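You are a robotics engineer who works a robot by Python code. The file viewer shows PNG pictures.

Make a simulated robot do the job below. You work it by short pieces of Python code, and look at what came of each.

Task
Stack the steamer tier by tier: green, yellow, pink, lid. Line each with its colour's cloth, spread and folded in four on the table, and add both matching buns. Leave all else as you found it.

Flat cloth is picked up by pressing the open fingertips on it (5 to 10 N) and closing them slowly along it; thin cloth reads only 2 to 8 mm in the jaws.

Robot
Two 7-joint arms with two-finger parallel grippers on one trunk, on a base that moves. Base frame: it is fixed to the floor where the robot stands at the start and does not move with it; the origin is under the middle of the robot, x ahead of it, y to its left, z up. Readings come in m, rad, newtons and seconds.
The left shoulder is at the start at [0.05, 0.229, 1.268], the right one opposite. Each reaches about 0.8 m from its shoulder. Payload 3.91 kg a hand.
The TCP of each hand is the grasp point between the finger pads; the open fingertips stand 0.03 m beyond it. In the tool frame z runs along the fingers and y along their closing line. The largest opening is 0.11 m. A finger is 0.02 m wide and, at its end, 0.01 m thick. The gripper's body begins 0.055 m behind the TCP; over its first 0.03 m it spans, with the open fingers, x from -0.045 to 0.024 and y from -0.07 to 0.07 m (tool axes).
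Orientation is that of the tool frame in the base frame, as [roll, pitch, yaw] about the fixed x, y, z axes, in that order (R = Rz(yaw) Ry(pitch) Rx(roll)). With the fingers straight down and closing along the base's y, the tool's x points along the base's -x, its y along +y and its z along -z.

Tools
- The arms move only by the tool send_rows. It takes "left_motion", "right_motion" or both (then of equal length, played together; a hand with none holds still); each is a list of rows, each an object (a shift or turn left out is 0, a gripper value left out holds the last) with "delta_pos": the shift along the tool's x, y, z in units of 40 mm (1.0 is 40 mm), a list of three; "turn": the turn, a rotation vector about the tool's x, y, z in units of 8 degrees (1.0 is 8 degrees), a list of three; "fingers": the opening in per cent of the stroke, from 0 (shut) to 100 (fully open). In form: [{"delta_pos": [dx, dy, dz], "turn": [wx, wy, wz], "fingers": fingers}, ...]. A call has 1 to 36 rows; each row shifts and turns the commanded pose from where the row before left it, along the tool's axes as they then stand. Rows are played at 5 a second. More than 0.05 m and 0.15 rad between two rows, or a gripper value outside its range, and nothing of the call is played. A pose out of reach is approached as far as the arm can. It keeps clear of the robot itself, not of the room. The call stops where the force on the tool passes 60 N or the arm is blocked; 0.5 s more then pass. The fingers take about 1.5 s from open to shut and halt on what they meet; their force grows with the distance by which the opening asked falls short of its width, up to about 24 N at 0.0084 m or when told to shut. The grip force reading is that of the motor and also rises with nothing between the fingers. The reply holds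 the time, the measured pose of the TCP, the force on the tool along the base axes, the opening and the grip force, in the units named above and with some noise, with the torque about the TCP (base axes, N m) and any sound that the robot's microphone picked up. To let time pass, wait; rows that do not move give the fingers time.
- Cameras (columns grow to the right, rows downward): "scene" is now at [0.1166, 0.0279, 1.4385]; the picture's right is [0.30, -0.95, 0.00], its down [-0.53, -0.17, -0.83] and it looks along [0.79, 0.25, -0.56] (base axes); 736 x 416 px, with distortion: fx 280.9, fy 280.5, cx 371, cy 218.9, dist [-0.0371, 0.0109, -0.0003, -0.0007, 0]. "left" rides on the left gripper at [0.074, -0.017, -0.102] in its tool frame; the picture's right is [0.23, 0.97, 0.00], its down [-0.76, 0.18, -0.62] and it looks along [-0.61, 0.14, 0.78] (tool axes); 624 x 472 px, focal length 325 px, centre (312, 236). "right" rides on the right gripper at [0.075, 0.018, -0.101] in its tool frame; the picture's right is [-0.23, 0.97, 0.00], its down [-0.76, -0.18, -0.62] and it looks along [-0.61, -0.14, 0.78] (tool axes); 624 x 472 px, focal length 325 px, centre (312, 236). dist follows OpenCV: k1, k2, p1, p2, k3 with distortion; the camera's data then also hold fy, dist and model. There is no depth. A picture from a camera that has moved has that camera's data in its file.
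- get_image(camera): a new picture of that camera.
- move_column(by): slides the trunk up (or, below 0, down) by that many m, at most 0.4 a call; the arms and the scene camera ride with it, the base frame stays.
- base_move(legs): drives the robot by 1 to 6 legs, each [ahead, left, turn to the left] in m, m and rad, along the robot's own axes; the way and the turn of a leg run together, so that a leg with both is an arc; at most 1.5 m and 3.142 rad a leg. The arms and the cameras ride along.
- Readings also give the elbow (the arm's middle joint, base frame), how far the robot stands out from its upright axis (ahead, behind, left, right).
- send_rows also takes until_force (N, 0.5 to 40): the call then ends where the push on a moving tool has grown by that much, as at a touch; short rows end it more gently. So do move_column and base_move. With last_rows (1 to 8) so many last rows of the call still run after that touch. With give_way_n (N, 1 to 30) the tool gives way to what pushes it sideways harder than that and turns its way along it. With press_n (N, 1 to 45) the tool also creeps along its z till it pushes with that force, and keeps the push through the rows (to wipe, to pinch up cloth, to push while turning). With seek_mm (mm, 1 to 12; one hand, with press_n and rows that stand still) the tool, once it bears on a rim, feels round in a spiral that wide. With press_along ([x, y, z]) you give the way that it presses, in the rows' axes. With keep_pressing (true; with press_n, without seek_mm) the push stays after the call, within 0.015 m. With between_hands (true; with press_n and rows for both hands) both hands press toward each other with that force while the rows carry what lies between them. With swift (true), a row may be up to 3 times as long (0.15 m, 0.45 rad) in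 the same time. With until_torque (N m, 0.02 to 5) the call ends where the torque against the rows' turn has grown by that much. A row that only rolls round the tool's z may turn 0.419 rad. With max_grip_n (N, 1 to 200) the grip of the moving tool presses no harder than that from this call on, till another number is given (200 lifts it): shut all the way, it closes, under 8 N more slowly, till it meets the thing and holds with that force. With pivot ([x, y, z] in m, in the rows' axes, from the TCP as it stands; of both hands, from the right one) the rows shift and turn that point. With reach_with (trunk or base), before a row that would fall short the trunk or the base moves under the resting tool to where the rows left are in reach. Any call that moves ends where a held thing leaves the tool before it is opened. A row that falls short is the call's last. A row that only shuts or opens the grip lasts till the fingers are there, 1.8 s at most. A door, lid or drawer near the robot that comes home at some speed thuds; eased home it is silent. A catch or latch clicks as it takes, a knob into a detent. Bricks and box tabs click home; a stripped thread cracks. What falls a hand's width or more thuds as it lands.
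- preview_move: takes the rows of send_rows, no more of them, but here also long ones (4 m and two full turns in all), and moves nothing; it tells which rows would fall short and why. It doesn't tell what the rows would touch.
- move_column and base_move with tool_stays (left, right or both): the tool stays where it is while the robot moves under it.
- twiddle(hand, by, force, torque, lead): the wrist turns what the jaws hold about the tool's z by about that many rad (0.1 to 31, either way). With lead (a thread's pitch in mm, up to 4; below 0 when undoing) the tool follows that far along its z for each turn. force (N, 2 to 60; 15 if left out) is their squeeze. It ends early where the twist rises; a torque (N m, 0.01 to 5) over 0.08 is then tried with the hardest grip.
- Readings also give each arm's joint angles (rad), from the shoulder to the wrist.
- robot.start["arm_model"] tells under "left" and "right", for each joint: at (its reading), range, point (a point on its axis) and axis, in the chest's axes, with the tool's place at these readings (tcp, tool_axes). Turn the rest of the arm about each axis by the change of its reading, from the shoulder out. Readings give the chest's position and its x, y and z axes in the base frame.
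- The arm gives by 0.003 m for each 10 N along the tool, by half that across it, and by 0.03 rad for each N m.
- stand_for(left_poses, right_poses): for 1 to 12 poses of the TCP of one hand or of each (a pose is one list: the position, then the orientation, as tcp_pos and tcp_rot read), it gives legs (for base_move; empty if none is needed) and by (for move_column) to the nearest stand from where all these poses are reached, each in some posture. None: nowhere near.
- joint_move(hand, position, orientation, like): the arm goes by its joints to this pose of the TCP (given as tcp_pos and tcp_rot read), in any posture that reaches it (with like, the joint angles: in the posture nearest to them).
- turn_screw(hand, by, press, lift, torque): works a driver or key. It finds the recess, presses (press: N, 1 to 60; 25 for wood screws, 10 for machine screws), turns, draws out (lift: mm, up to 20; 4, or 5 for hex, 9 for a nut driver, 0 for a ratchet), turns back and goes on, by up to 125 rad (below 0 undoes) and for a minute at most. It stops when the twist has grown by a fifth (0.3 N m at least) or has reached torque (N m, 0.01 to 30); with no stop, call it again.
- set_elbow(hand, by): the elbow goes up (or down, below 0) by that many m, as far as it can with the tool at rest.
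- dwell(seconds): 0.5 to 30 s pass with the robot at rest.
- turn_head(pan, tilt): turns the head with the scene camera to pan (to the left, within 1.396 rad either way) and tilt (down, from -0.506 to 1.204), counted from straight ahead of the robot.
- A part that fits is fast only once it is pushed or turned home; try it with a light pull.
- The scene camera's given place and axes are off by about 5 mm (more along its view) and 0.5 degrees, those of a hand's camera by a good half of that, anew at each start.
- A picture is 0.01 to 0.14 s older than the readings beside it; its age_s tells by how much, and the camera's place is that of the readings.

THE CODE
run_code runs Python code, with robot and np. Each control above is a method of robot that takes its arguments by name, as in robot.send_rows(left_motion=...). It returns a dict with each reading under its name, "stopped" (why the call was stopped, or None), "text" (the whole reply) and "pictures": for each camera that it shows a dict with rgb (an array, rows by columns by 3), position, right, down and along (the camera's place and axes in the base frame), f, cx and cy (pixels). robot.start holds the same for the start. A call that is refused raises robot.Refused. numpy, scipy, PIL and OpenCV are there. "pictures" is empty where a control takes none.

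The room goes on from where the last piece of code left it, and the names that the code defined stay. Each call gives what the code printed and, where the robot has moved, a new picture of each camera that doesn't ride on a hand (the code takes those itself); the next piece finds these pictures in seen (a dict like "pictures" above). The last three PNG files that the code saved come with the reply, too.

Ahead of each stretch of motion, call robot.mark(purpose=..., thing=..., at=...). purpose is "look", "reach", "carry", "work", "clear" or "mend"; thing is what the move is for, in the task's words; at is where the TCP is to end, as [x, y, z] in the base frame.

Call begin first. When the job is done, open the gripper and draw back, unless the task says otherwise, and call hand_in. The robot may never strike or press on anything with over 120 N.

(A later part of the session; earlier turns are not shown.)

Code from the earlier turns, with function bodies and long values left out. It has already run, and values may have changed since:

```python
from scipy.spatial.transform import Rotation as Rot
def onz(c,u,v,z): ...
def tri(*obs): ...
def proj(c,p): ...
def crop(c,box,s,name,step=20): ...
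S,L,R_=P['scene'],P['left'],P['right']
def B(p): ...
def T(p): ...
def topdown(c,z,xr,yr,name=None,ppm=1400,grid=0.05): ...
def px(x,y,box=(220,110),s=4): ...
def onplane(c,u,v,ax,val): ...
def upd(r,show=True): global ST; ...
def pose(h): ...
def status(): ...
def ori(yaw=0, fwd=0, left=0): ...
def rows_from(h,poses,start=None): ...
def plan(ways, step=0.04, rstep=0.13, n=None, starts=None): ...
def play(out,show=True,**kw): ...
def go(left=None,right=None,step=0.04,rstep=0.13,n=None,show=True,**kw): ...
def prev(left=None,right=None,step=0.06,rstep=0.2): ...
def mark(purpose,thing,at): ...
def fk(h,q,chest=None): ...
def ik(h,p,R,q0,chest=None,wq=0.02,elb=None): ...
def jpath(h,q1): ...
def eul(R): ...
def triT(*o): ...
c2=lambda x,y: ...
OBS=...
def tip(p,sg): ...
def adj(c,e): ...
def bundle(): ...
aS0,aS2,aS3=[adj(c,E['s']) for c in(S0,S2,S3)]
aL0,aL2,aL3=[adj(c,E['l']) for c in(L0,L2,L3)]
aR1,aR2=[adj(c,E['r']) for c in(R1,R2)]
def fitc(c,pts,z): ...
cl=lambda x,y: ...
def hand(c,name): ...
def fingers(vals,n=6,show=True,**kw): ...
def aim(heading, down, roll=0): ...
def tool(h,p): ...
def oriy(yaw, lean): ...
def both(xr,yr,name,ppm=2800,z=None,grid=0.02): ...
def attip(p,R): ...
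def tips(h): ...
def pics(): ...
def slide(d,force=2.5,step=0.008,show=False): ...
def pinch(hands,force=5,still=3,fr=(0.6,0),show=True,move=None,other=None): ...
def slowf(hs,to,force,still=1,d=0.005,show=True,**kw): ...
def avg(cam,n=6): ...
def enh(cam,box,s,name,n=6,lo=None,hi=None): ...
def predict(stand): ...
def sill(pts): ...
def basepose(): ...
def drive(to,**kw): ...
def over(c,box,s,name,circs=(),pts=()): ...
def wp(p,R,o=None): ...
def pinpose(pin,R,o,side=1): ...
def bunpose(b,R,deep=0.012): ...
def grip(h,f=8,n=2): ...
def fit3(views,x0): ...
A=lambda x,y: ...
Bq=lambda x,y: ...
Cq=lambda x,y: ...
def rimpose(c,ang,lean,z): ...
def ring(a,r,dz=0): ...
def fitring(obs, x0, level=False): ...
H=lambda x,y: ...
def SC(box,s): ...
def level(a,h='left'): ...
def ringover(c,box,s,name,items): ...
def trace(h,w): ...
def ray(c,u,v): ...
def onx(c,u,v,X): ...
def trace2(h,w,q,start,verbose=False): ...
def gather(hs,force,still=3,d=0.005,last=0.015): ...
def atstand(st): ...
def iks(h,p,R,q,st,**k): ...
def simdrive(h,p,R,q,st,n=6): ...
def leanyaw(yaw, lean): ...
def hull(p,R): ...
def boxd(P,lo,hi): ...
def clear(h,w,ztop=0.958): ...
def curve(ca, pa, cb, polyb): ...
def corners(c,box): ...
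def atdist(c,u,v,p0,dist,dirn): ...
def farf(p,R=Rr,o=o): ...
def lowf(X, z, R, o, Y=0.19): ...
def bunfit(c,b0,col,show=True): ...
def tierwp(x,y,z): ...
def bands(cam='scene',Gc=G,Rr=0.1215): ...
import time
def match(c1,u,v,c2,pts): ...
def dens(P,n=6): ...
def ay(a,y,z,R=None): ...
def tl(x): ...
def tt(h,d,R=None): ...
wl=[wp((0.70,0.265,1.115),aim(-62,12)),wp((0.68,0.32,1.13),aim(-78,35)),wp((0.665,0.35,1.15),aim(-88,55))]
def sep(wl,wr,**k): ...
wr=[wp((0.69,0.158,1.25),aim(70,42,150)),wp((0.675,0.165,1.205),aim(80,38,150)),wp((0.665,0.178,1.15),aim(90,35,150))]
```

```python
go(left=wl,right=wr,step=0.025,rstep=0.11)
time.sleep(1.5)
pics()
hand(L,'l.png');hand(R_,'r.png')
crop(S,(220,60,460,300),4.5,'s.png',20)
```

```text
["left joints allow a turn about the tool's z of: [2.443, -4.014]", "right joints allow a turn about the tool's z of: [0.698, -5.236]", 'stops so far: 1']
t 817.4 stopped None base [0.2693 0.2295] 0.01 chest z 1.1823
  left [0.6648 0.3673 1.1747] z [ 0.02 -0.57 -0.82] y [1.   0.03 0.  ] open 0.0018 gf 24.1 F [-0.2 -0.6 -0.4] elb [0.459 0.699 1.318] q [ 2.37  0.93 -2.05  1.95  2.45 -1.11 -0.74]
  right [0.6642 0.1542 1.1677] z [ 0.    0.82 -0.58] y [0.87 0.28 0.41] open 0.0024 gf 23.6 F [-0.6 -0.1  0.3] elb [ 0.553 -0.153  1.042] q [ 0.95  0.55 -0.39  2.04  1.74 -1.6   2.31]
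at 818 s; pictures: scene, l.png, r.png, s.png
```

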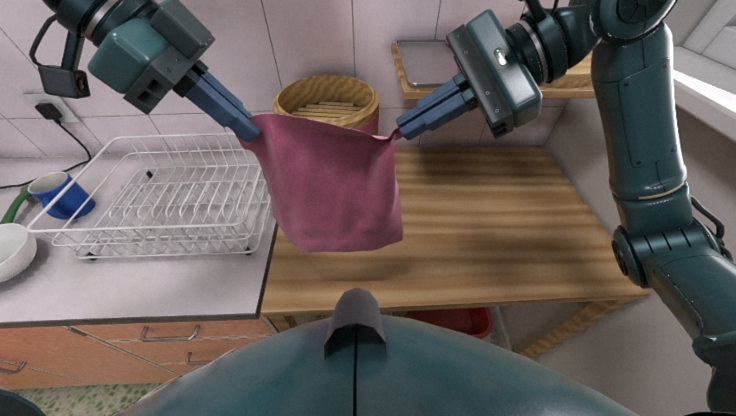

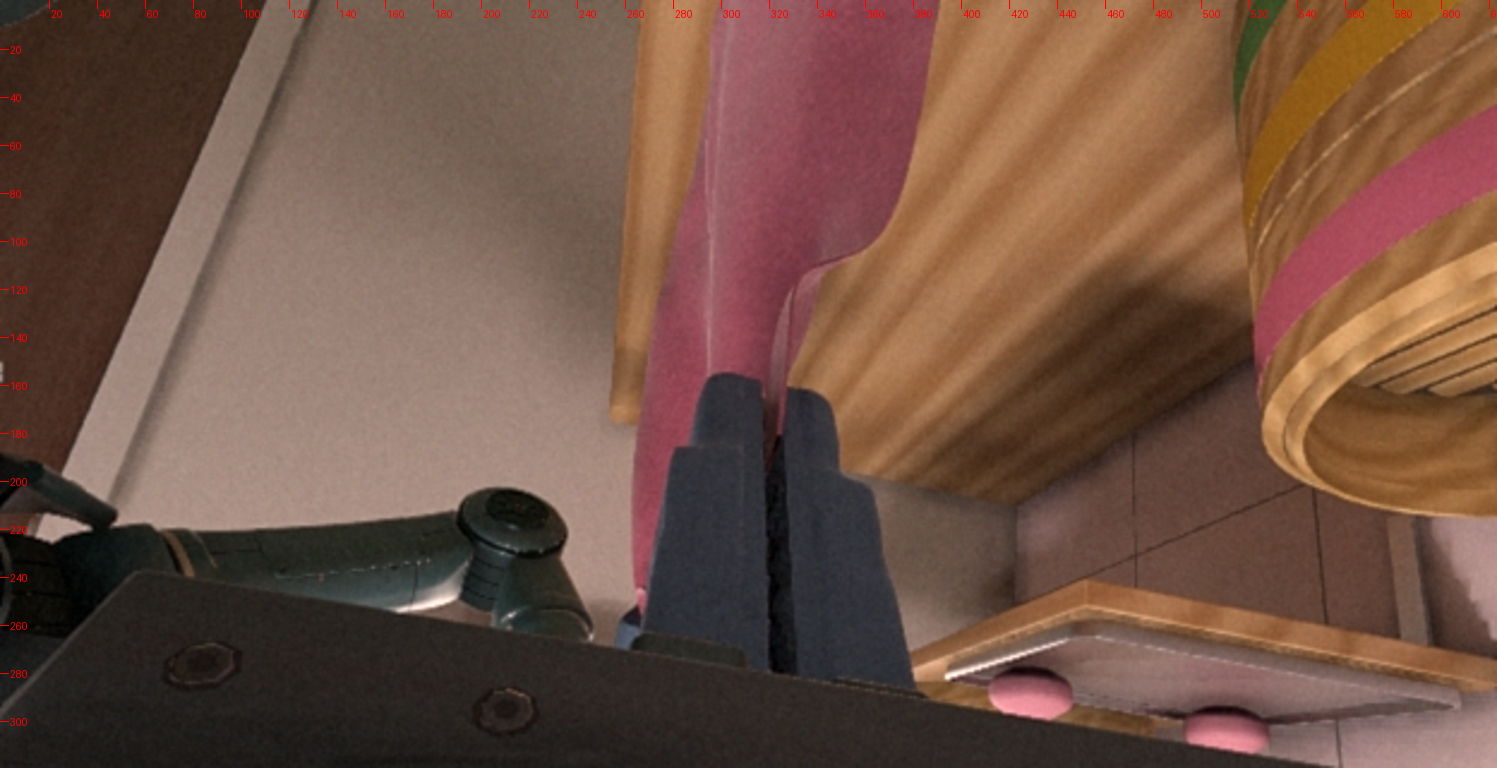

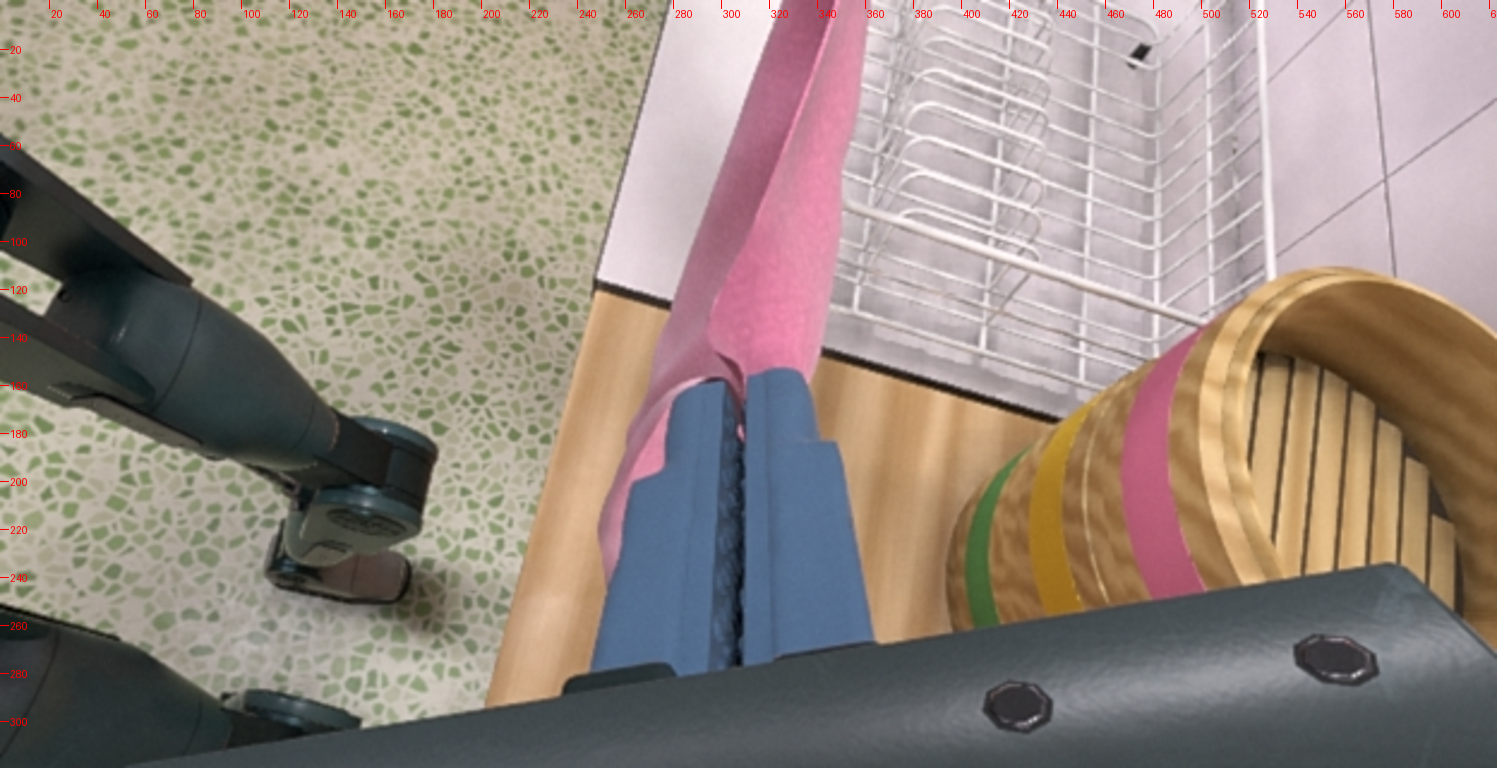

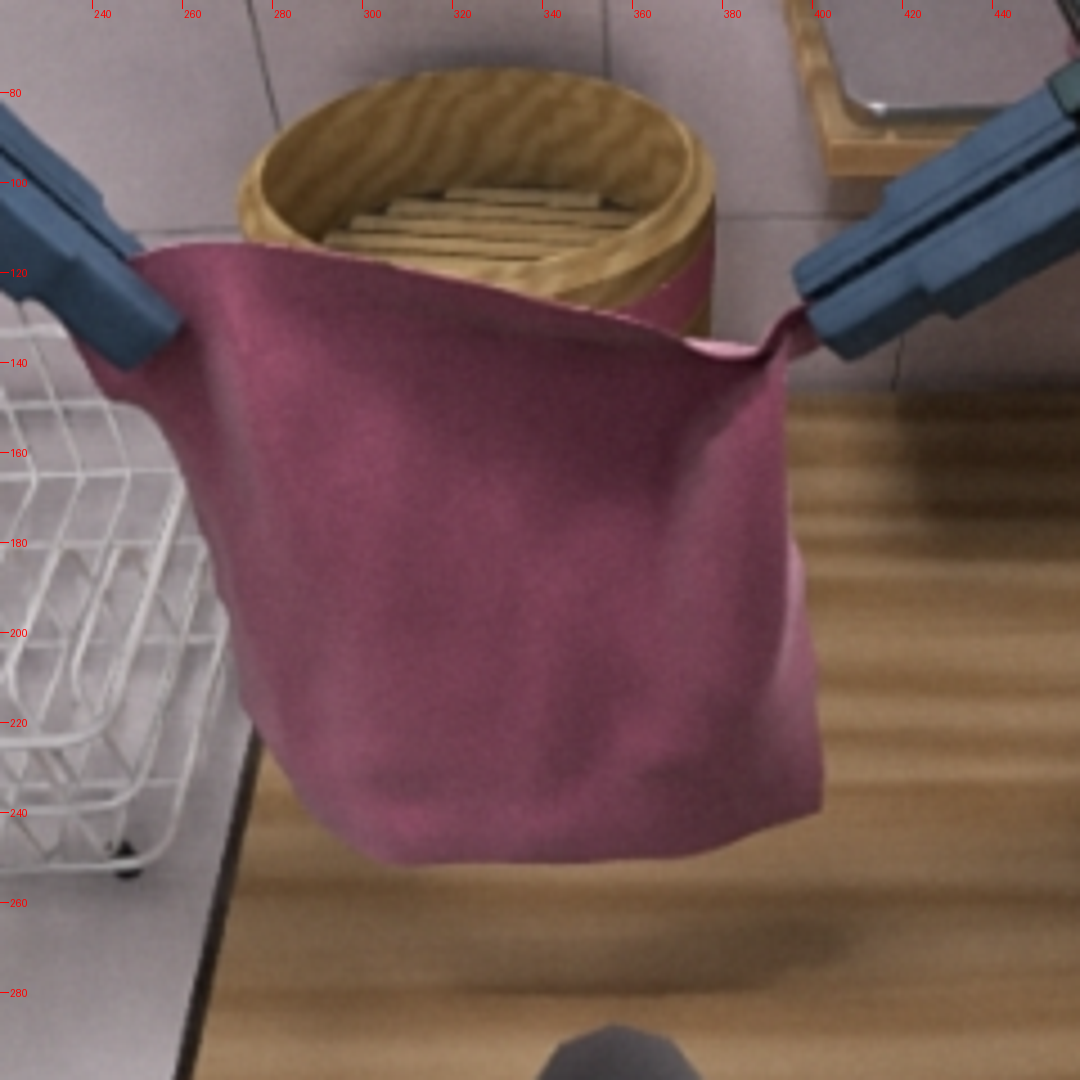

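```python
E=[(250,117),(262,114),(280,114),(305,118),(335,125),(365,132),(378,136),(387,137),(394,129),(398,127)]
P=np.array([T(onx(S,u,v,0.665)) if False else onx(S,u,v,0.665) for u,v in E]);print(P.round(3))
print(np.linalg.norm(np.diff(P,axis=0),axis=1).sum(),tips('left'),tips('right'))
enh('scene',(360,105,430,165),14,'s.png',n=4,hi=130)
crop(R_,(235,100,365,230),8,'r.png',10)
```

```text
[[0.665 0.349 1.169]
 [0.665 0.335 1.172]
 [0.665 0.315 1.172]
 [0.665 0.288 1.166]
 [0.665 0.255 1.156]
 [0.665 0.221 1.146]
 [0.665 0.205 1.14 ]
 [0.665 0.194 1.138]
 [0.665 0.186 1.149]
 [0.665 0.182 1.152]]
0.17830782770549128 [0.6653 0.3502 1.1501] [0.6643 0.1787 1.1504]
at 818 s; pictures: s.png, r.png
```

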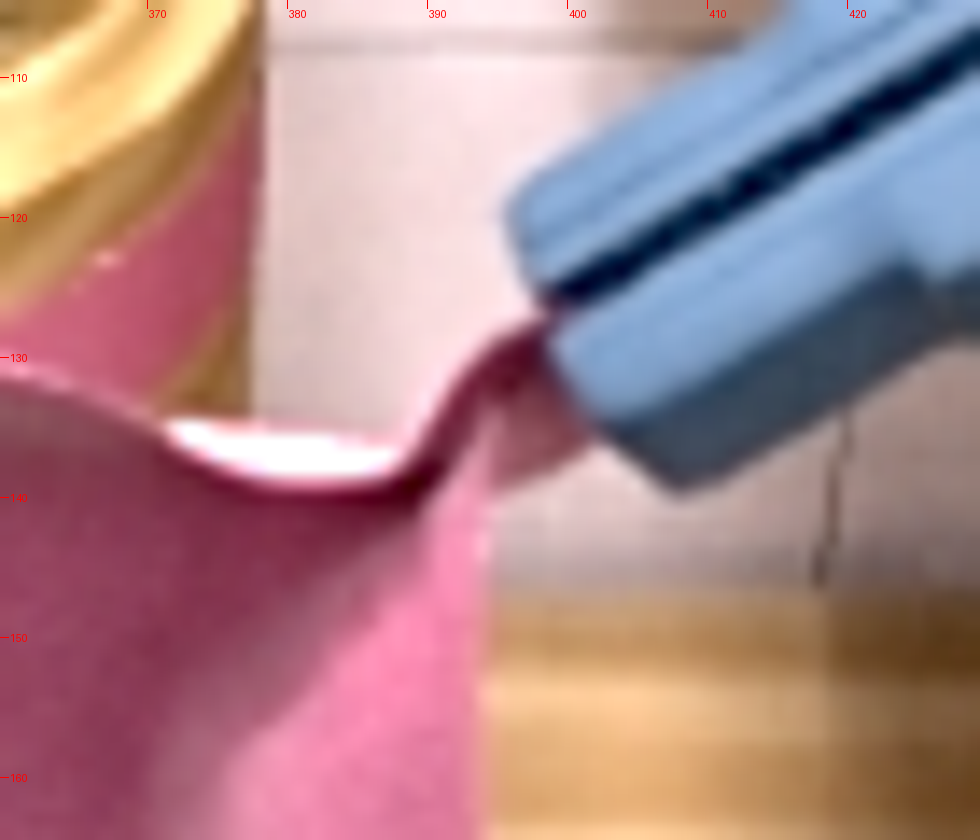

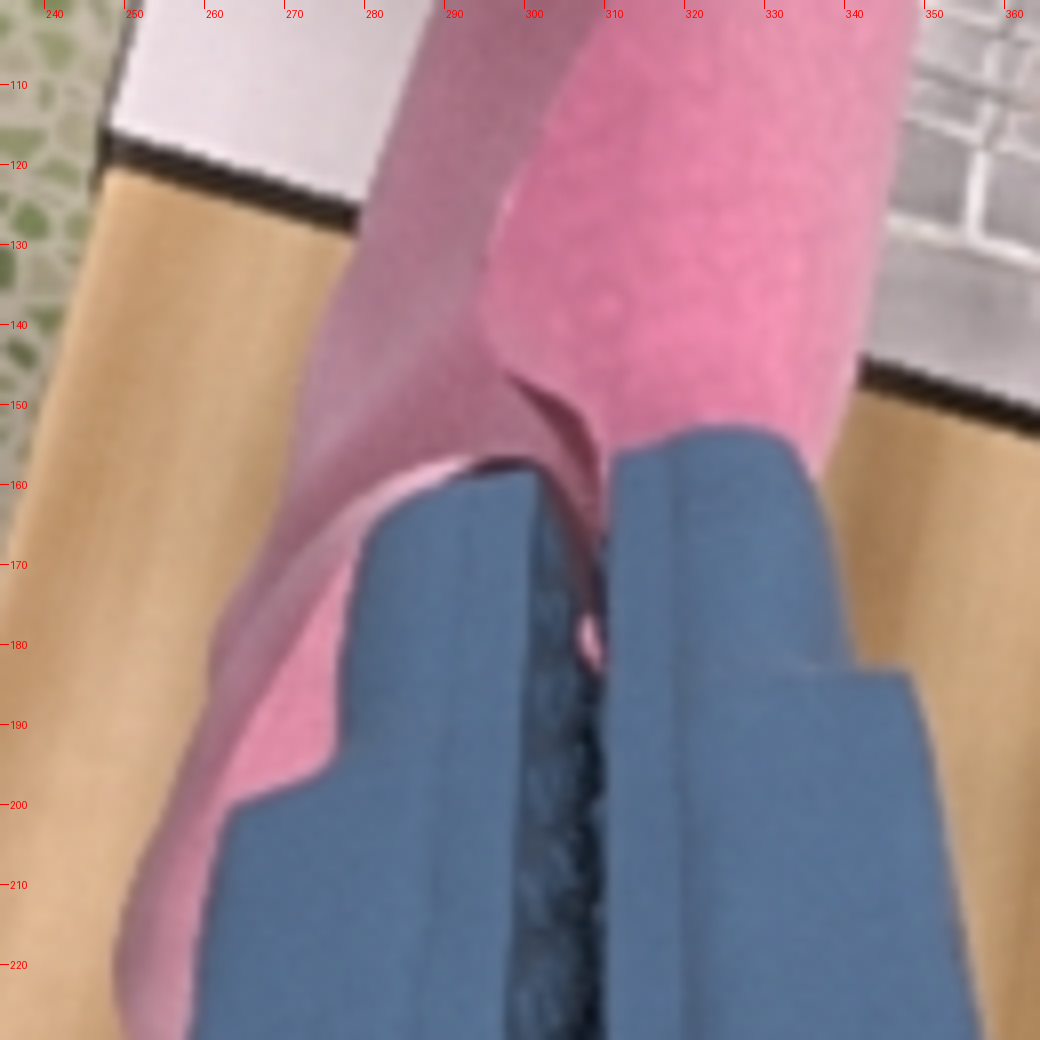

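```python
wl=[wp((0.662,0.315,1.19),aim(-89,70)),wp((0.66,0.28,1.22),aim(-90,84))]
wr=[wp((0.662,0.17,1.105),aim(90,26,150)),wp((0.66,0.19,1.07),aim(90,15,150))]
trace('left',wl);trace('right',wr);prev(left=wl,right=wr);print(sep(wl,wr))
trace('right',wr+[wp((0.66,0.14,1.04),aim(90,12,90)),wp((0.66,0.12,1.02),aim(90,10,0))])
```

```text
left sill 0.706 err 0.0 0.0 end q [ 2.53  0.36 -2.    1.59  2.5  -1.49 -0.55] elbow [0.493 0.552 1.42 ] wrist [0.66  0.303 1.439]
right sill 0.179 err 0.0 0.0 end q [ 0.43  0.5  -0.24  2.08  1.73 -1.33  1.92] elbow [ 0.456 -0.143  0.941] wrist [ 0.66  -0.023  1.127]
every row is in reach
[0.169 0.167 0.169 0.172 0.175]
right sill 0.179 err 0.0 0.0 end q [ 0.21  0.36  0.09  1.96  1.78 -1.61 -0.96] elbow [ 0.403 -0.108  0.903] wrist [ 0.66  -0.097  1.058]
at 818 s; pictures: scene
```

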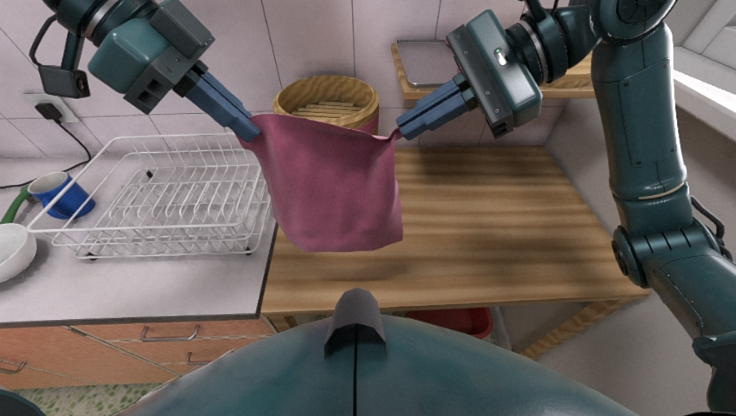

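```python
mark('work','pink cloth: spread',wr[-1][0])
go(left=wl,right=wr,step=0.025,rstep=0.11,show=False)
upd(robot.send_rows(right_motion=[{'fingers':24}]),False)
w2=[wp((0.66,0.15,1.06),aim(90,15,140)),wp((0.66,0.125,1.04),aim(90,12,75)),wp((0.66,0.13,1.015),aim(90,5,0))]
mark('reach','pink cloth corner',w2[-1][0])
go(right=w2,rstep=0.145)
time.sleep(2)
pics()
hand(R_,'r.png')
crop(S,(240,20,440,280),4,'s.png',20)
```

```text
["left joints allow a turn about the tool's z of: [2.793, -3.84]", "right joints allow a turn about the tool's z of: [1.745, -4.887]", 'stops so far: 1']
["right joints allow a turn about the tool's z of: [4.712, -1.92]", 'stops so far: 1']
t 825.1 stopped None base [0.2693 0.2295] 0.01 chest z 1.1822
  left [0.6596 0.2826 1.2494] z [ 0.   -0.11 -0.99] y [ 1. -0.  0.] open 0.0018 gf 23.9 F [ 0.  -0.4 -0.2] elb [0.495 0.555 1.418] q [ 2.52  0.37 -1.98  1.59  2.48 -1.5  -0.54]
  right [0.6598 0.1002 1.0176] z [-0.    1.   -0.08] y [-1. -0. -0.] open 0.0265 gf 0.2 F [-0.6  0.4  0.1] elb [ 0.394 -0.089  0.894] q [ 0.18  0.29  0.1   1.93  1.8  -1.59 -1.03]
Traceback (most recent call last):
  File "code346", line 8, in <module>
    pics()
    ~~~~^^
  File "code57", line 5, in pics
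    HIST.append((S,L,R_));return _p()
                                 ~~^^
  File "code15", line 6, in pics
    S=adj(g('scene'),E['s']);L=adj(g('left'),E['l']);R_=adj(g('right'),E['r'])
                     ~^^^^^
TypeError: list indices must be integers or slices, not str
at 827 s; pictures: scene
```

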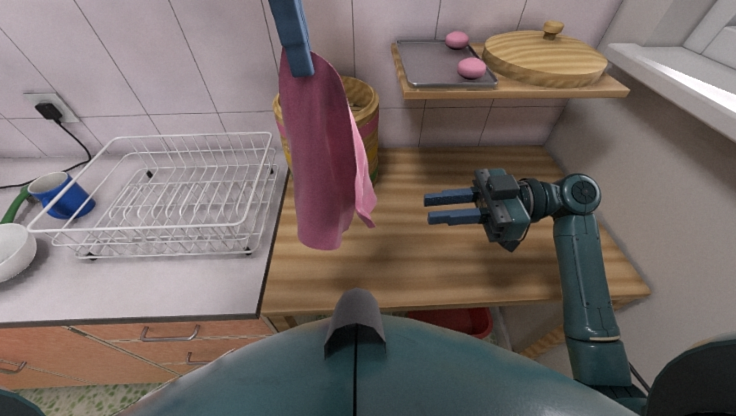

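```python
import linecache
def rec(raw,a):
    M=np.array([raw['right'],raw['down'],raw['along']]).T;M2=np.array([a['right'],a['down'],a['along']]).T
    return np.r_[np.linalg.solve(M,np.array(a['position'])-np.array(raw['position'])),Rot.from_matrix(np.linalg.solve(M,M2)).as_rotvec()]
E={'s':rec(OBS['A'][0][1],aS0),'l':rec(OBS['A'][3][1],aL0),'r':rec(OBS['A'][6][1],aR1)}
print(E)
try: print(bundle())
except Exception as e: print(e)
pics()
hand(R_,'r.png')
crop(S,(270,90,410,270),6,'s.png',10)
```

```text
{'s': array([ 0.0004,  0.004 , -0.0067, -0.0155,  0.0031,  0.0022]), 'l': array([-0.0015,  0.0029, -0.0013, -0.0024,  0.0039,  0.001 ]), 'r': array([ 0.0024,  0.0019,  0.0011, -0.0023,  0.0025, -0.0033])}
rms 0.4973834234840903
A [0.8309 0.3325 0.7988]
B [0.8717 0.2057 0.8096]
FL [0.5956 0.4342 0.7938]
FR [ 0.6004 -0.3717  0.7959]
shFL [0.877  0.1444 1.0933]
shBL [1.1391 0.1462 1.0921]
knob [ 1.0034 -0.1627  1.1708]
sill [ 1.037  -0.3279  1.123 ]
{'s': array([ 0.0004,  0.004 , -0.0067, -0.0155,  0.0031,  0.0022]), 'l': array([-0.0015,  0.0029, -0.0013, -0.0024,  0.0039,  0.001 ]), 'r': array([ 0.0024,  0.0019,  0.0011, -0.0023,  0.0025, -0.0033])}
at 830 s; pictures: r.png, s.png
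```

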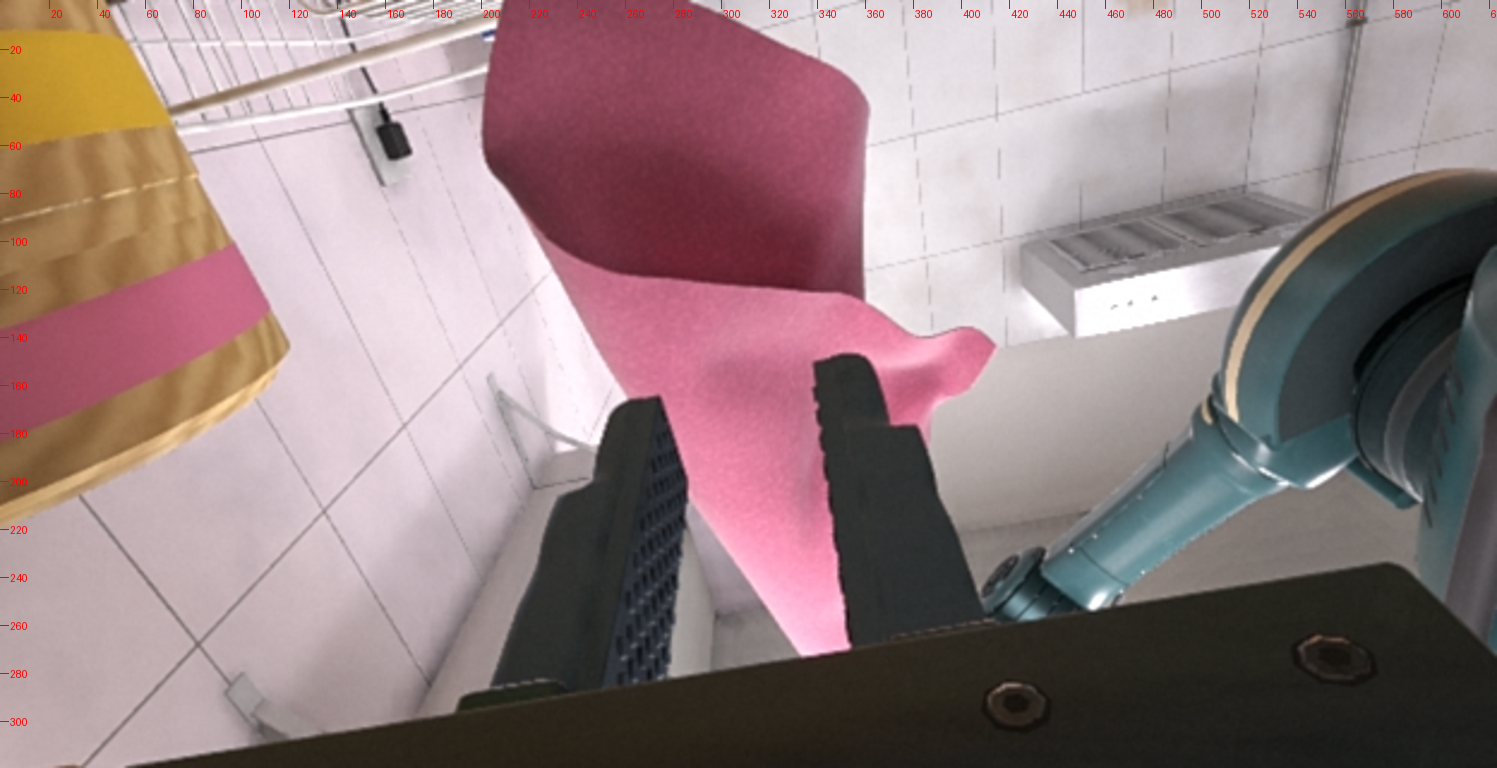

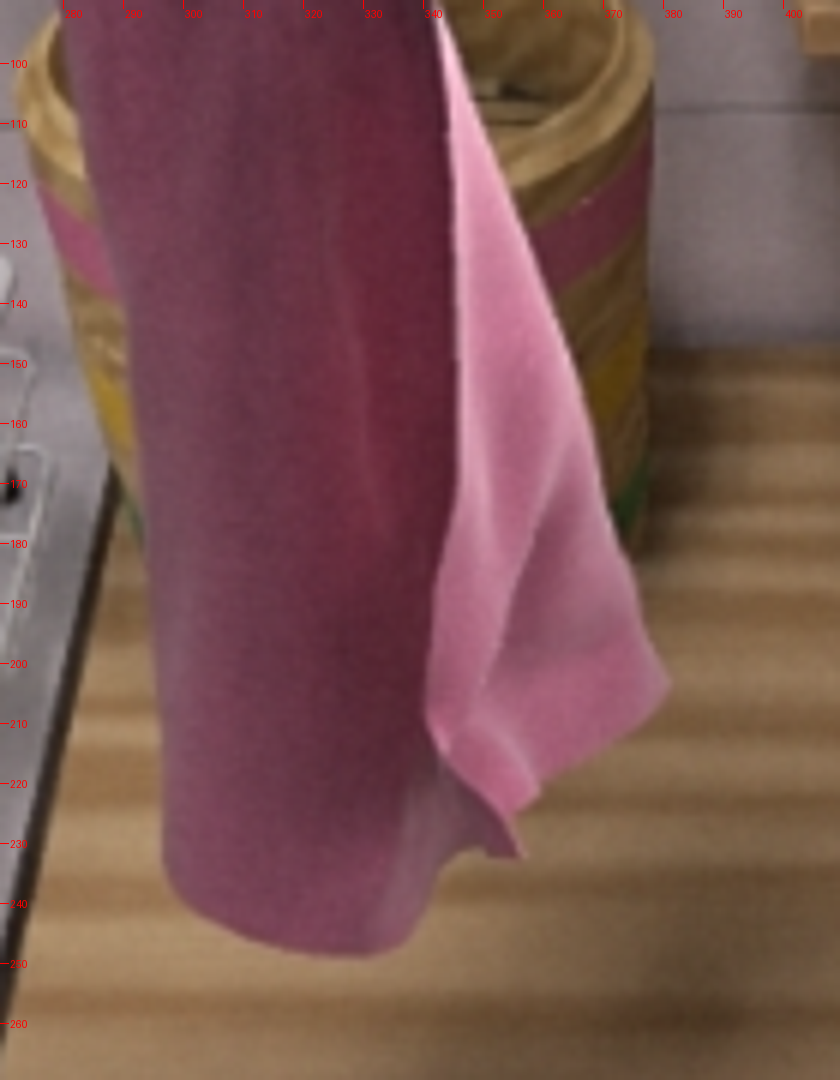

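```python
Re=dens([(260,113),(300,117),(350,122),(368,131),(383,139),(400,135),(408,137),(414,144),(404,161),(389,168),(385,185)])
for u,v in[(357,232),(355,224),(359.5,221),(381,203),(370,215),(343,215),(340,205)]: print(u,v,match(S,u,v,R_,Re))
crop(R_,(320,100,440,200),8,'r.png',10)
```

```text
357 232 ((array([0.59  , 0.2345, 1.0495]), [0.0, 0.0]), np.float64(412.0), np.float64(147.4))
355 224 ((array([0.6144, 0.2375, 1.036 ]), [0.0, 0.0]), np.float64(377.0), np.float64(135.8))
359.5 221 ((array([0.6328, 0.2316, 1.02  ]), [0.0001, 0.0001]), np.float64(350.0), np.float64(122.0))
381 203 ((array([0.6881, 0.1966, 0.9949]), [0.0025, 0.0025]), np.float64(260.0), np.float64(113.0))
370 215 ((array([0.6116, 0.2171, 1.0569]), [0.0, 0.0]), np.float64(388.2), np.float64(171.4))
343 215 ((array([0.6033, 0.251 , 1.0686]), [0.0004, 0.0004]), np.float64(392.0), np.float64(166.6))
340 205 ((array([0.6701, 0.2612, 1.0156]), [0.0, 0.0]), np.float64(300.0), np.float64(117.0))
at 830 s; pictures: r.png
```

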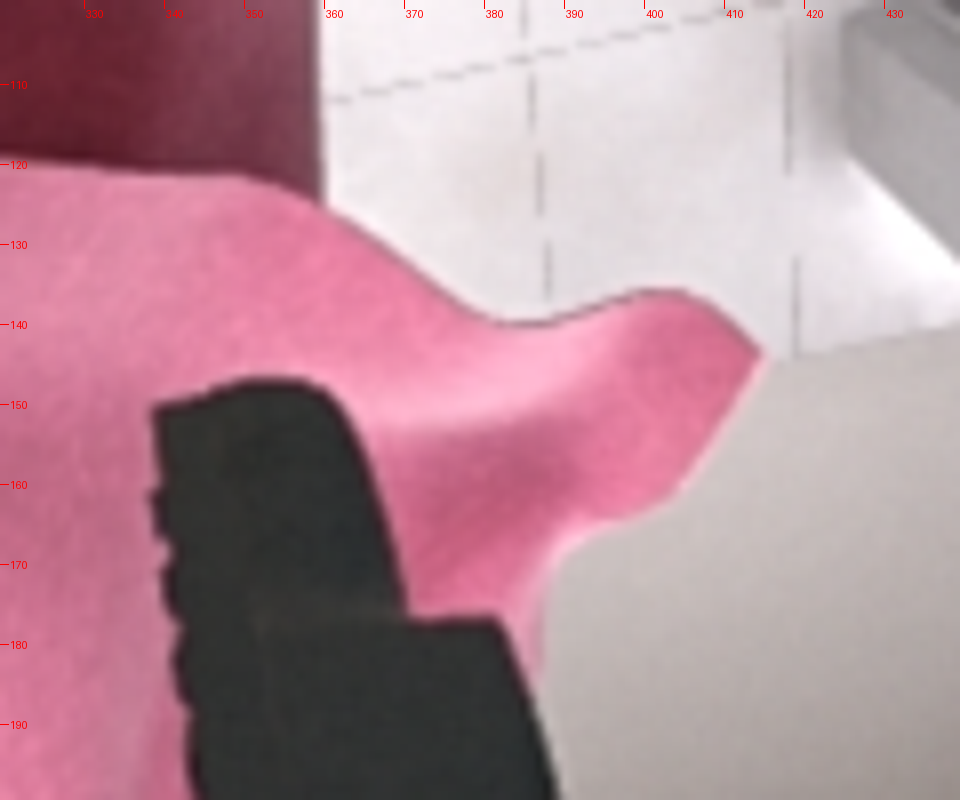

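```python
wl=[wp((0.655,0.29,1.225),aim(-18,84))]
wr=[wp((0.665,0.135,1.035),aim(80,0))]
trace('left',wl);trace('right',wr);prev(left=wl,right=wr)
go(left=wl,right=wr,rstep=0.11)
time.sleep(2.5)
pics()
hand(R_,'r.png')
crop(S,(280,90,450,270),6,'s.png',10)
```

```text
left sill 0.703 err 0.0 0.0 end q [ 2.79  0.24 -2.27  1.66  2.67 -1.35  0.56] elbow [0.432 0.519 1.464] wrist [0.633 0.297 1.444]
right sill 0.245 err 0.0 0.0 end q [ 0.08  0.22  0.16  2.06  1.74 -1.45 -0.97] elbow [ 0.368 -0.07   0.883] wrist [ 0.627 -0.082  1.035]
every row is in reach
["left joints allow a turn about the tool's z of: [4.014, -2.618]", "right joints allow a turn about the tool's z of: [4.712, -1.92]", 'stops so far: 1']
t 832.7 stopped None base [0.2693 0.2295] 0.01 chest z 1.1825
  left [0.6526 0.291  1.2548] z [ 0.1  -0.03 -0.99] y [0.3  0.95 0.  ] open 0.0018 gf 24.1 F [ 0.2 -0.1  0.2] elb [0.485 0.557 1.424] q [ 2.55  0.38 -1.95  1.66  2.39 -1.52  0.79]
  right [0.6609 0.1056 1.0354] z [ 0.17  0.99 -0.  ] y [-0.99  0.17  0.  ] open 0.0265 gf 0.1 F [-0.5  0.3  0.3] elb [ 0.369 -0.071  0.884] q [ 0.09  0.23  0.15  2.05  1.74 -1.45 -0.97]
at 836 s; pictures: scene, r.png, s.png
```

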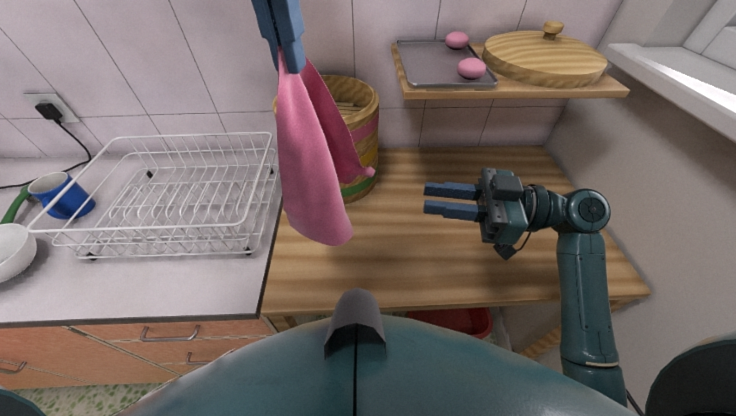

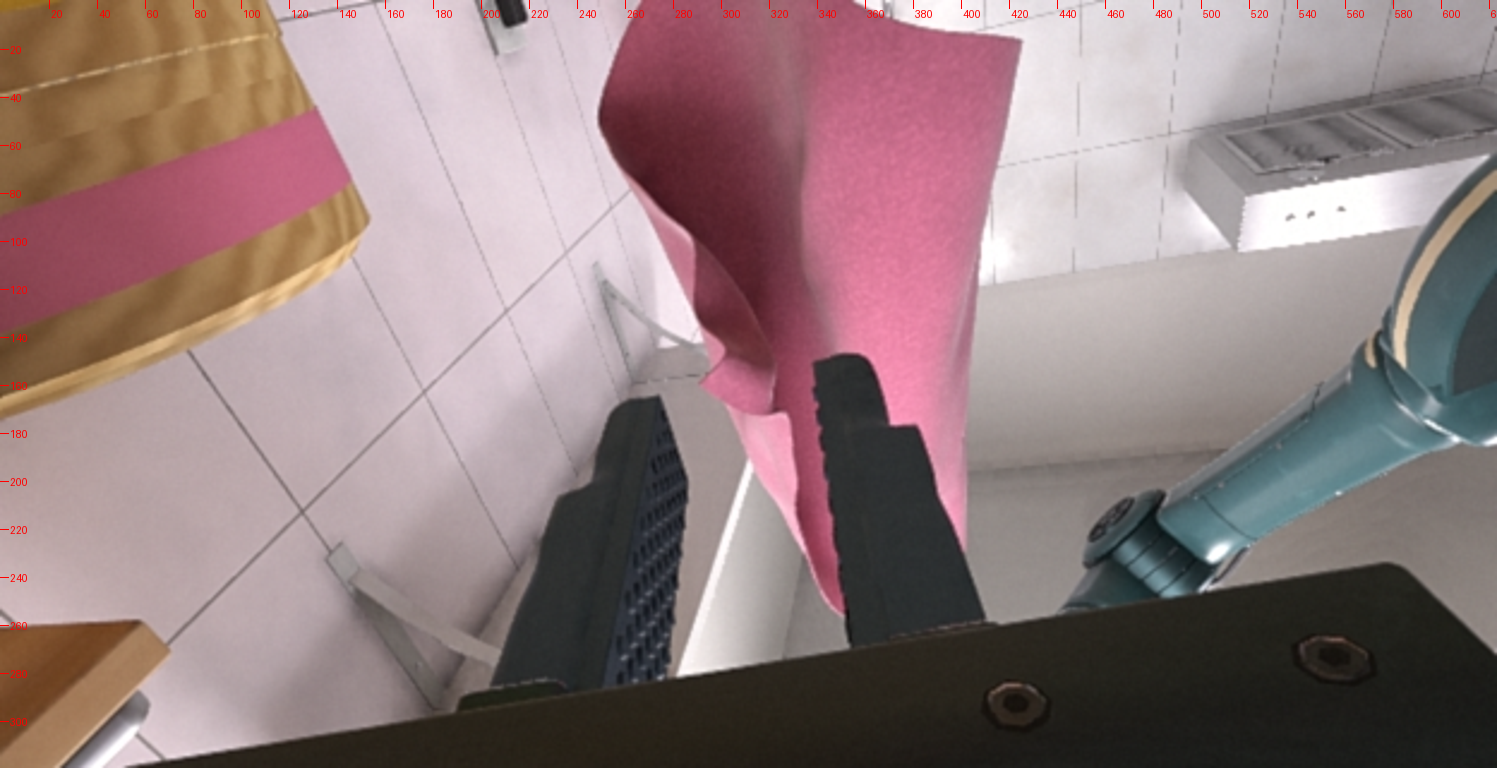

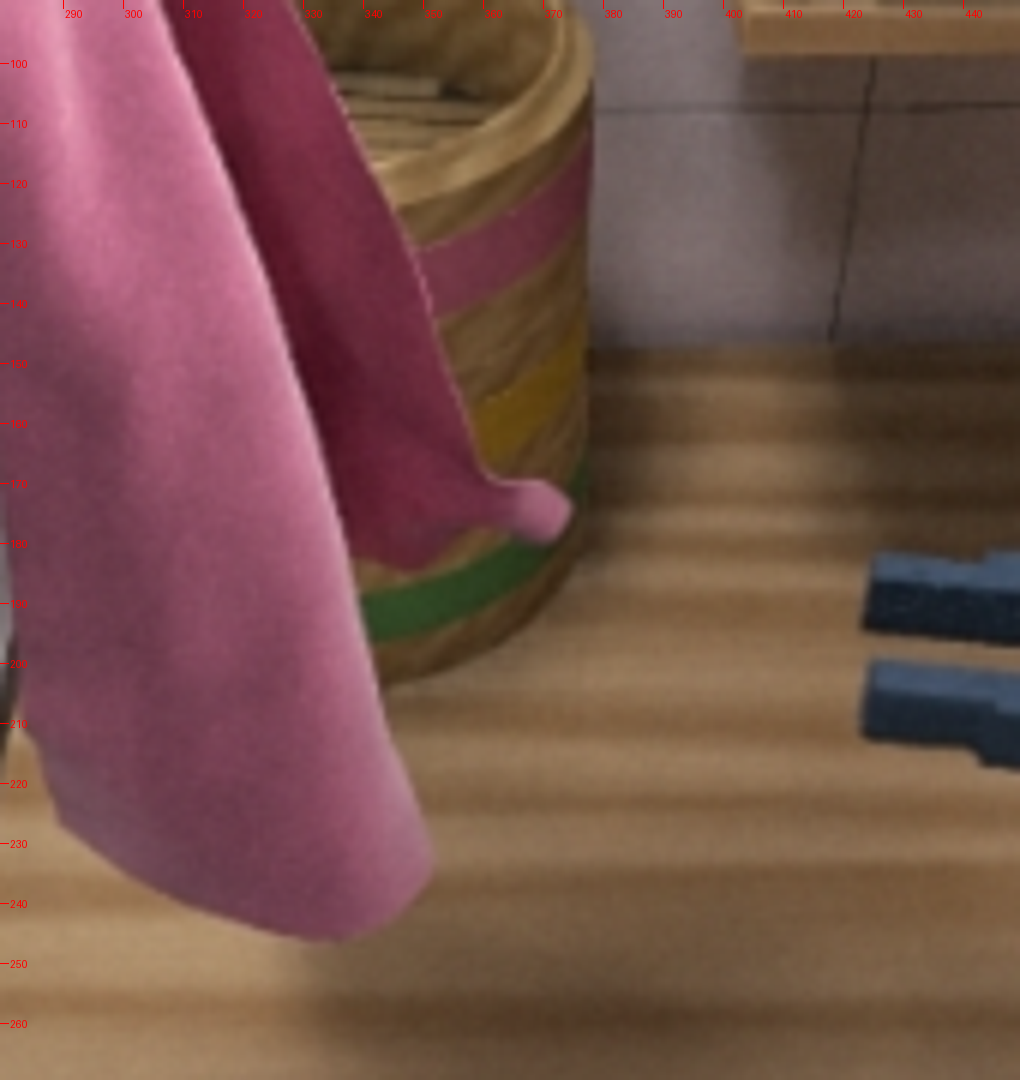

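```python
p,R=pose('right');t=tips('right')
x,e=triT((S,374.5,174.5),(R_,291,159));print('tip',x,e,tl(x))
Rt=dens([(291,159),(302,169),(320,172),(327,172),(329,190),(331,210),(336,230)])
Rb=dens([(291,159),(299,150),(298,143),(290,132),(288,118),(289,100),(275,88),(258,68)])
for u,v in[(370,169.5),(362,169),(358,162),(353,146)]:
    (x,e),a,b=match(S,u,v,R_,Rt);print('top',x,e,a,b,tl(x))
for u,v in[(371,180),(364,177),(356,179),(348,184)]:
    (x,e),a,b=match(S,u,v,R_,Rb);print('bot',x,e,a,b,tl(x))
crop(R_,(250,70,360,220),7,'r.png',10)
```

```text
tip [0.696  0.2066 1.054 ] [0.0007, 0.0007] [-0.019  -0.0175  0.0754]
top [0.6956 0.2138 1.0633] [0.0001, 0.0001] 297.6 165.0 [-0.0283 -0.0159  0.0824]
top [0.6805 0.2255 1.0774] [0.0001, 0.0001] 324.2 172.0 [-0.0424  0.0011  0.0913]
top [0.6989 0.231  1.0754] [0.0001, 0.0001] 302.0 169.0 [-0.0405 -0.0161  0.0998]
top [0.6845 0.2367 1.1128] [0.0004, 0.0004] 330.2 202.0 [-0.0779 -0.0009  0.1029]
bot [0.6905 0.2124 1.0473] [0.0001, 0.0001] 298.2 144.4 [-0.0123 -0.0111  0.0802]
bot [0.6939 0.2228 1.0507] [0.0, 0.0] 298.0 143.0 [-0.0157 -0.0127  0.0911]
bot [0.7011 0.2354 1.0404] [0.0002, 0.0002] 288.8 123.6 [-0.0055 -0.0177  0.1047]
bot [0.7013 0.2484 1.0302] [0.0002, 0.0002] 288.8 103.6 [ 0.0046 -0.0158  0.1176]
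at 836 s; pictures: r.png
```

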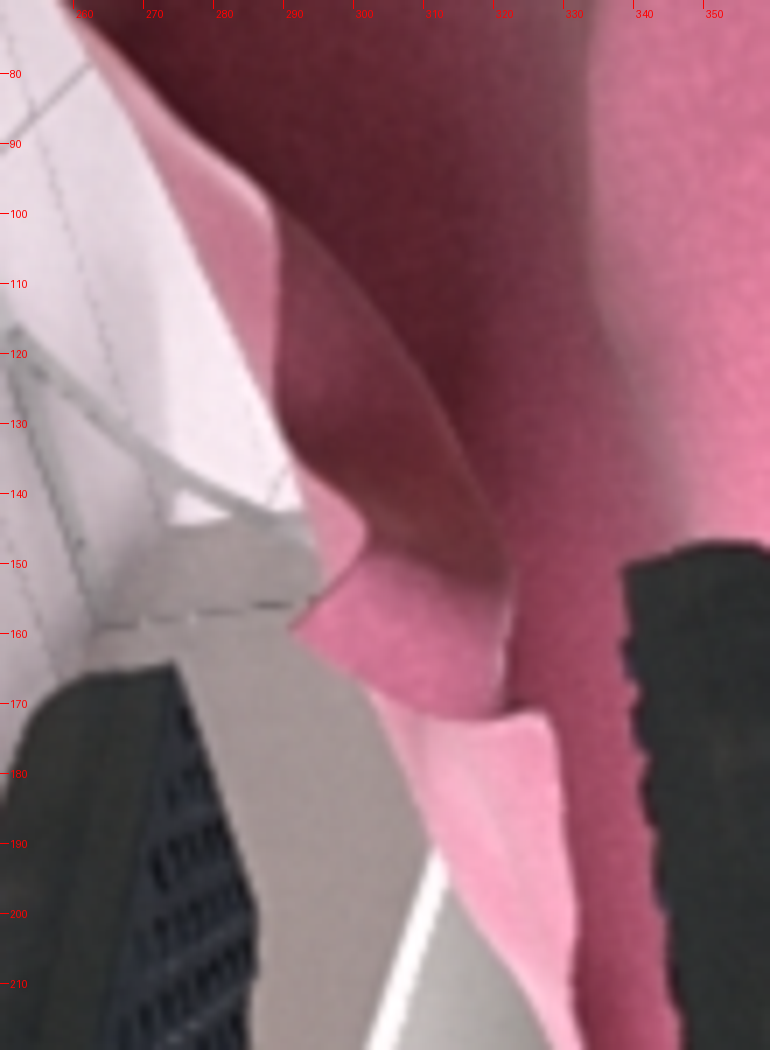

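```python
Rr=aim(88,-17)
wr=[wp((0.688,0.18,1.047),Rr,0.034),wp((0.6895,0.226,1.061),Rr,0.034)]
trace('right',wr)
mark('reach','pink cloth corner',wr[-1][0])
go(right=wr,step=0.018,rstep=0.1)
pics()
hand(R_,'r.png')
crop(S,(320,130,430,220),9,'s.png',10)
```

```text
right sill 0.256 err 0.0 0.0 end q [ 0.2  -0.03 -0.01  1.82  1.79 -1.4  -1.15] elbow [0.404 0.01  0.883] wrist [0.682 0.016 0.997]
["right joints allow a turn about the tool's z of: [4.712, -0.349]", 'stops so far: 1']
t 837.6 stopped None base [0.2693 0.2295] 0.01 chest z 1.1826
  left [0.6527 0.2909 1.2547] z [ 0.1  -0.03 -0.99] y [0.3  0.95 0.01] open 0.0018 gf 24.3 F [ 0.1 -0.3  0.2] elb [0.485 0.557 1.424] q [ 2.55  0.38 -1.95  1.66  2.39 -1.52  0.79]
  right [0.6881 0.1969 1.0526] z [0.04 0.95 0.3 ] y [-1.    0.04 -0.01] open 0.0345 gf 0.2 F [-0.3  0.3  0.3] elb [0.402 0.012 0.883] q [ 0.2  -0.03 -0.01  1.83  1.79 -1.4  -1.15]
at 838 s; pictures: scene, r.png, s.png
```

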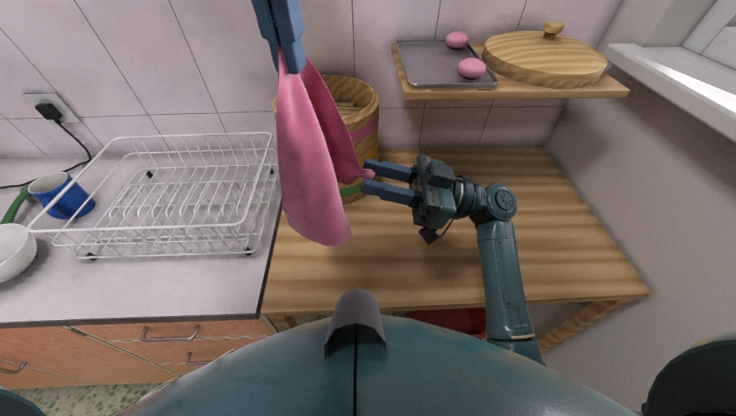

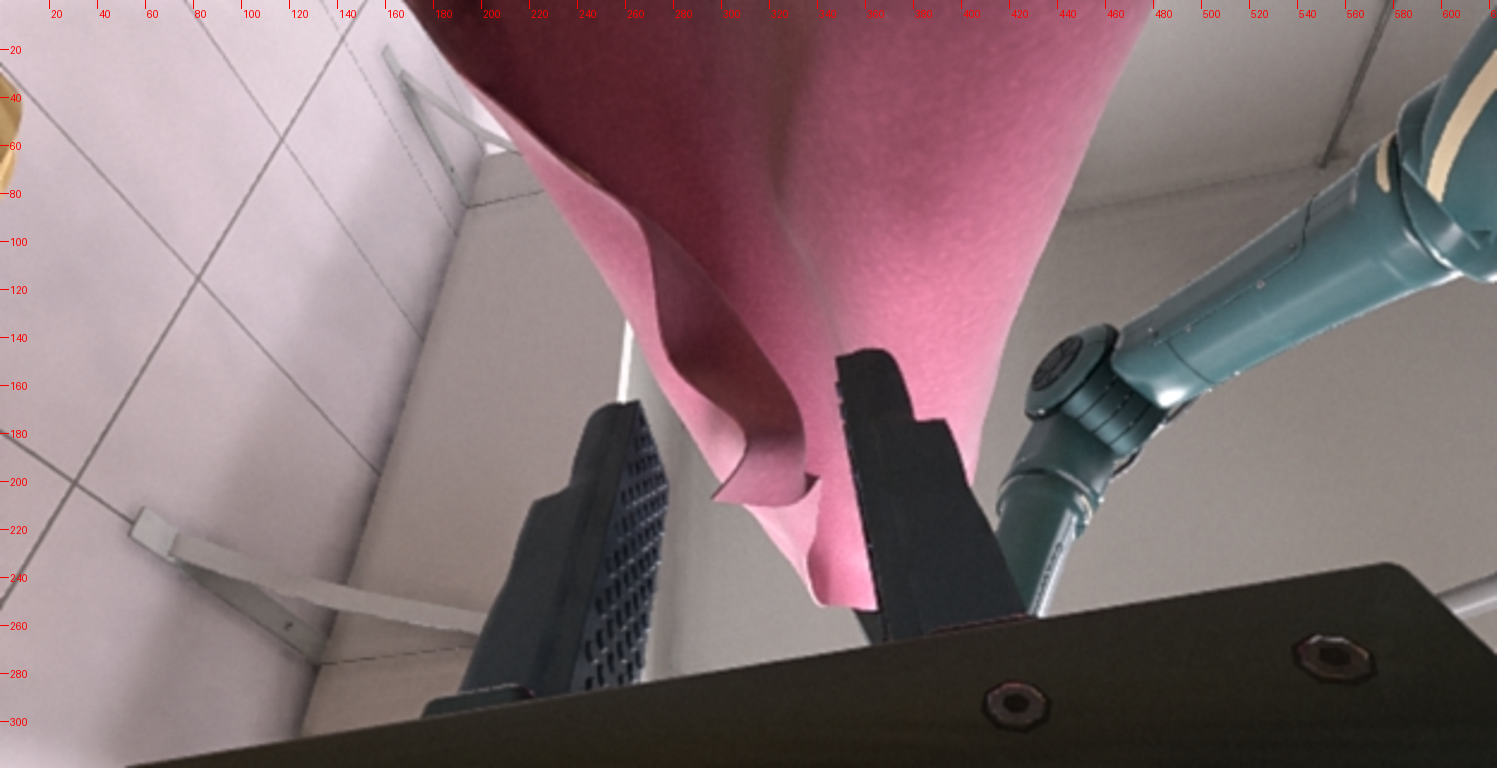

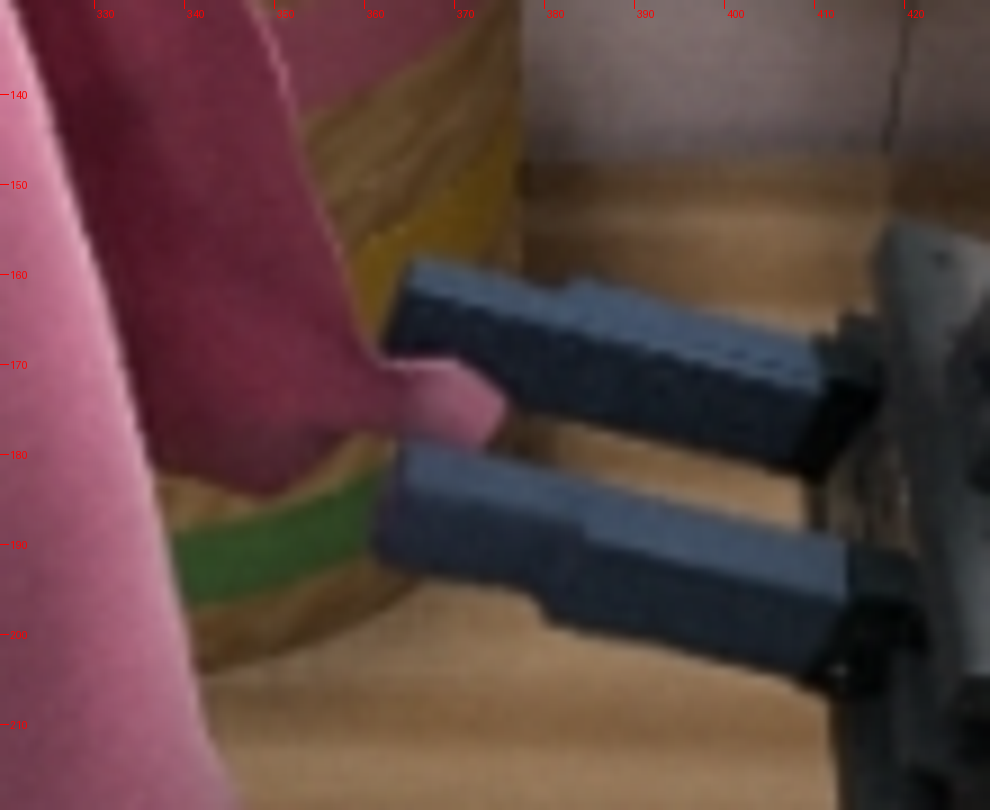

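```python
r=upd(robot.send_rows(right_motion=[{'fingers':0}],max_grip_n=200))
pics()
hand(R_,'r.png')
crop(S,(320,130,430,220),9,'s.png',10)
print(np.linalg.norm(tips('left')-tips('right')))
wl=[wp((0.652,0.325,1.185),aim(-45,83)),wp((0.645,0.345,1.125),aim(-70,80)),wp((0.64,0.345,1.06),oriy(-88,12))]
wr=[wp((0.672,0.205,1.062),aim(88,0)),wp((0.655,0.172,1.062),aim(89,17)),wp((0.64,0.153,1.06),aim(90,32))]
trace('left',wl);trace('right',wr);prev(left=wl,right=wr);print(sep(wl,wr))
```

```text
t 839.1 stopped None base [0.2693 0.2295] 0.01 chest z 1.1826
  left [0.6527 0.291  1.2547] z [ 0.1  -0.03 -0.99] y [0.3  0.95 0.01] open 0.0018 gf 24.3 F [ 0.2 -0.3  0.2] elb [0.485 0.557 1.424] q [ 2.55  0.38 -1.95  1.66  2.39 -1.52  0.79]
  right [0.6882 0.1972 1.0525] z [0.04 0.95 0.29] y [-1.    0.04 -0.01] open 0.0016 gf 24.2 F [-0.2  0.3  0.3] elb [0.402 0.013 0.883] q [ 0.2  -0.03 -0.01  1.83  1.79 -1.4  -1.15]
0.17894170899199005
left sill 0.706 err 0.0 0.0 end q [ 2.15  0.77 -1.92  2.09  2.04 -1.24 -0.34] elbow [0.515 0.663 1.306] wrist [0.638 0.391 1.275]
right sill 0.242 err 0.0 0.0 end q [ 0.49  0.42 -0.1   2.17  1.58 -1.74 -0.52] elbow [ 0.475 -0.122  0.942] wrist [ 0.64  -0.034  1.177]
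every row is in reach
[0.178 0.176 0.174 0.173 0.174 0.177 0.182 0.184 0.186 0.189 0.192]
at 840 s; pictures: scene, r.png, s.png
```

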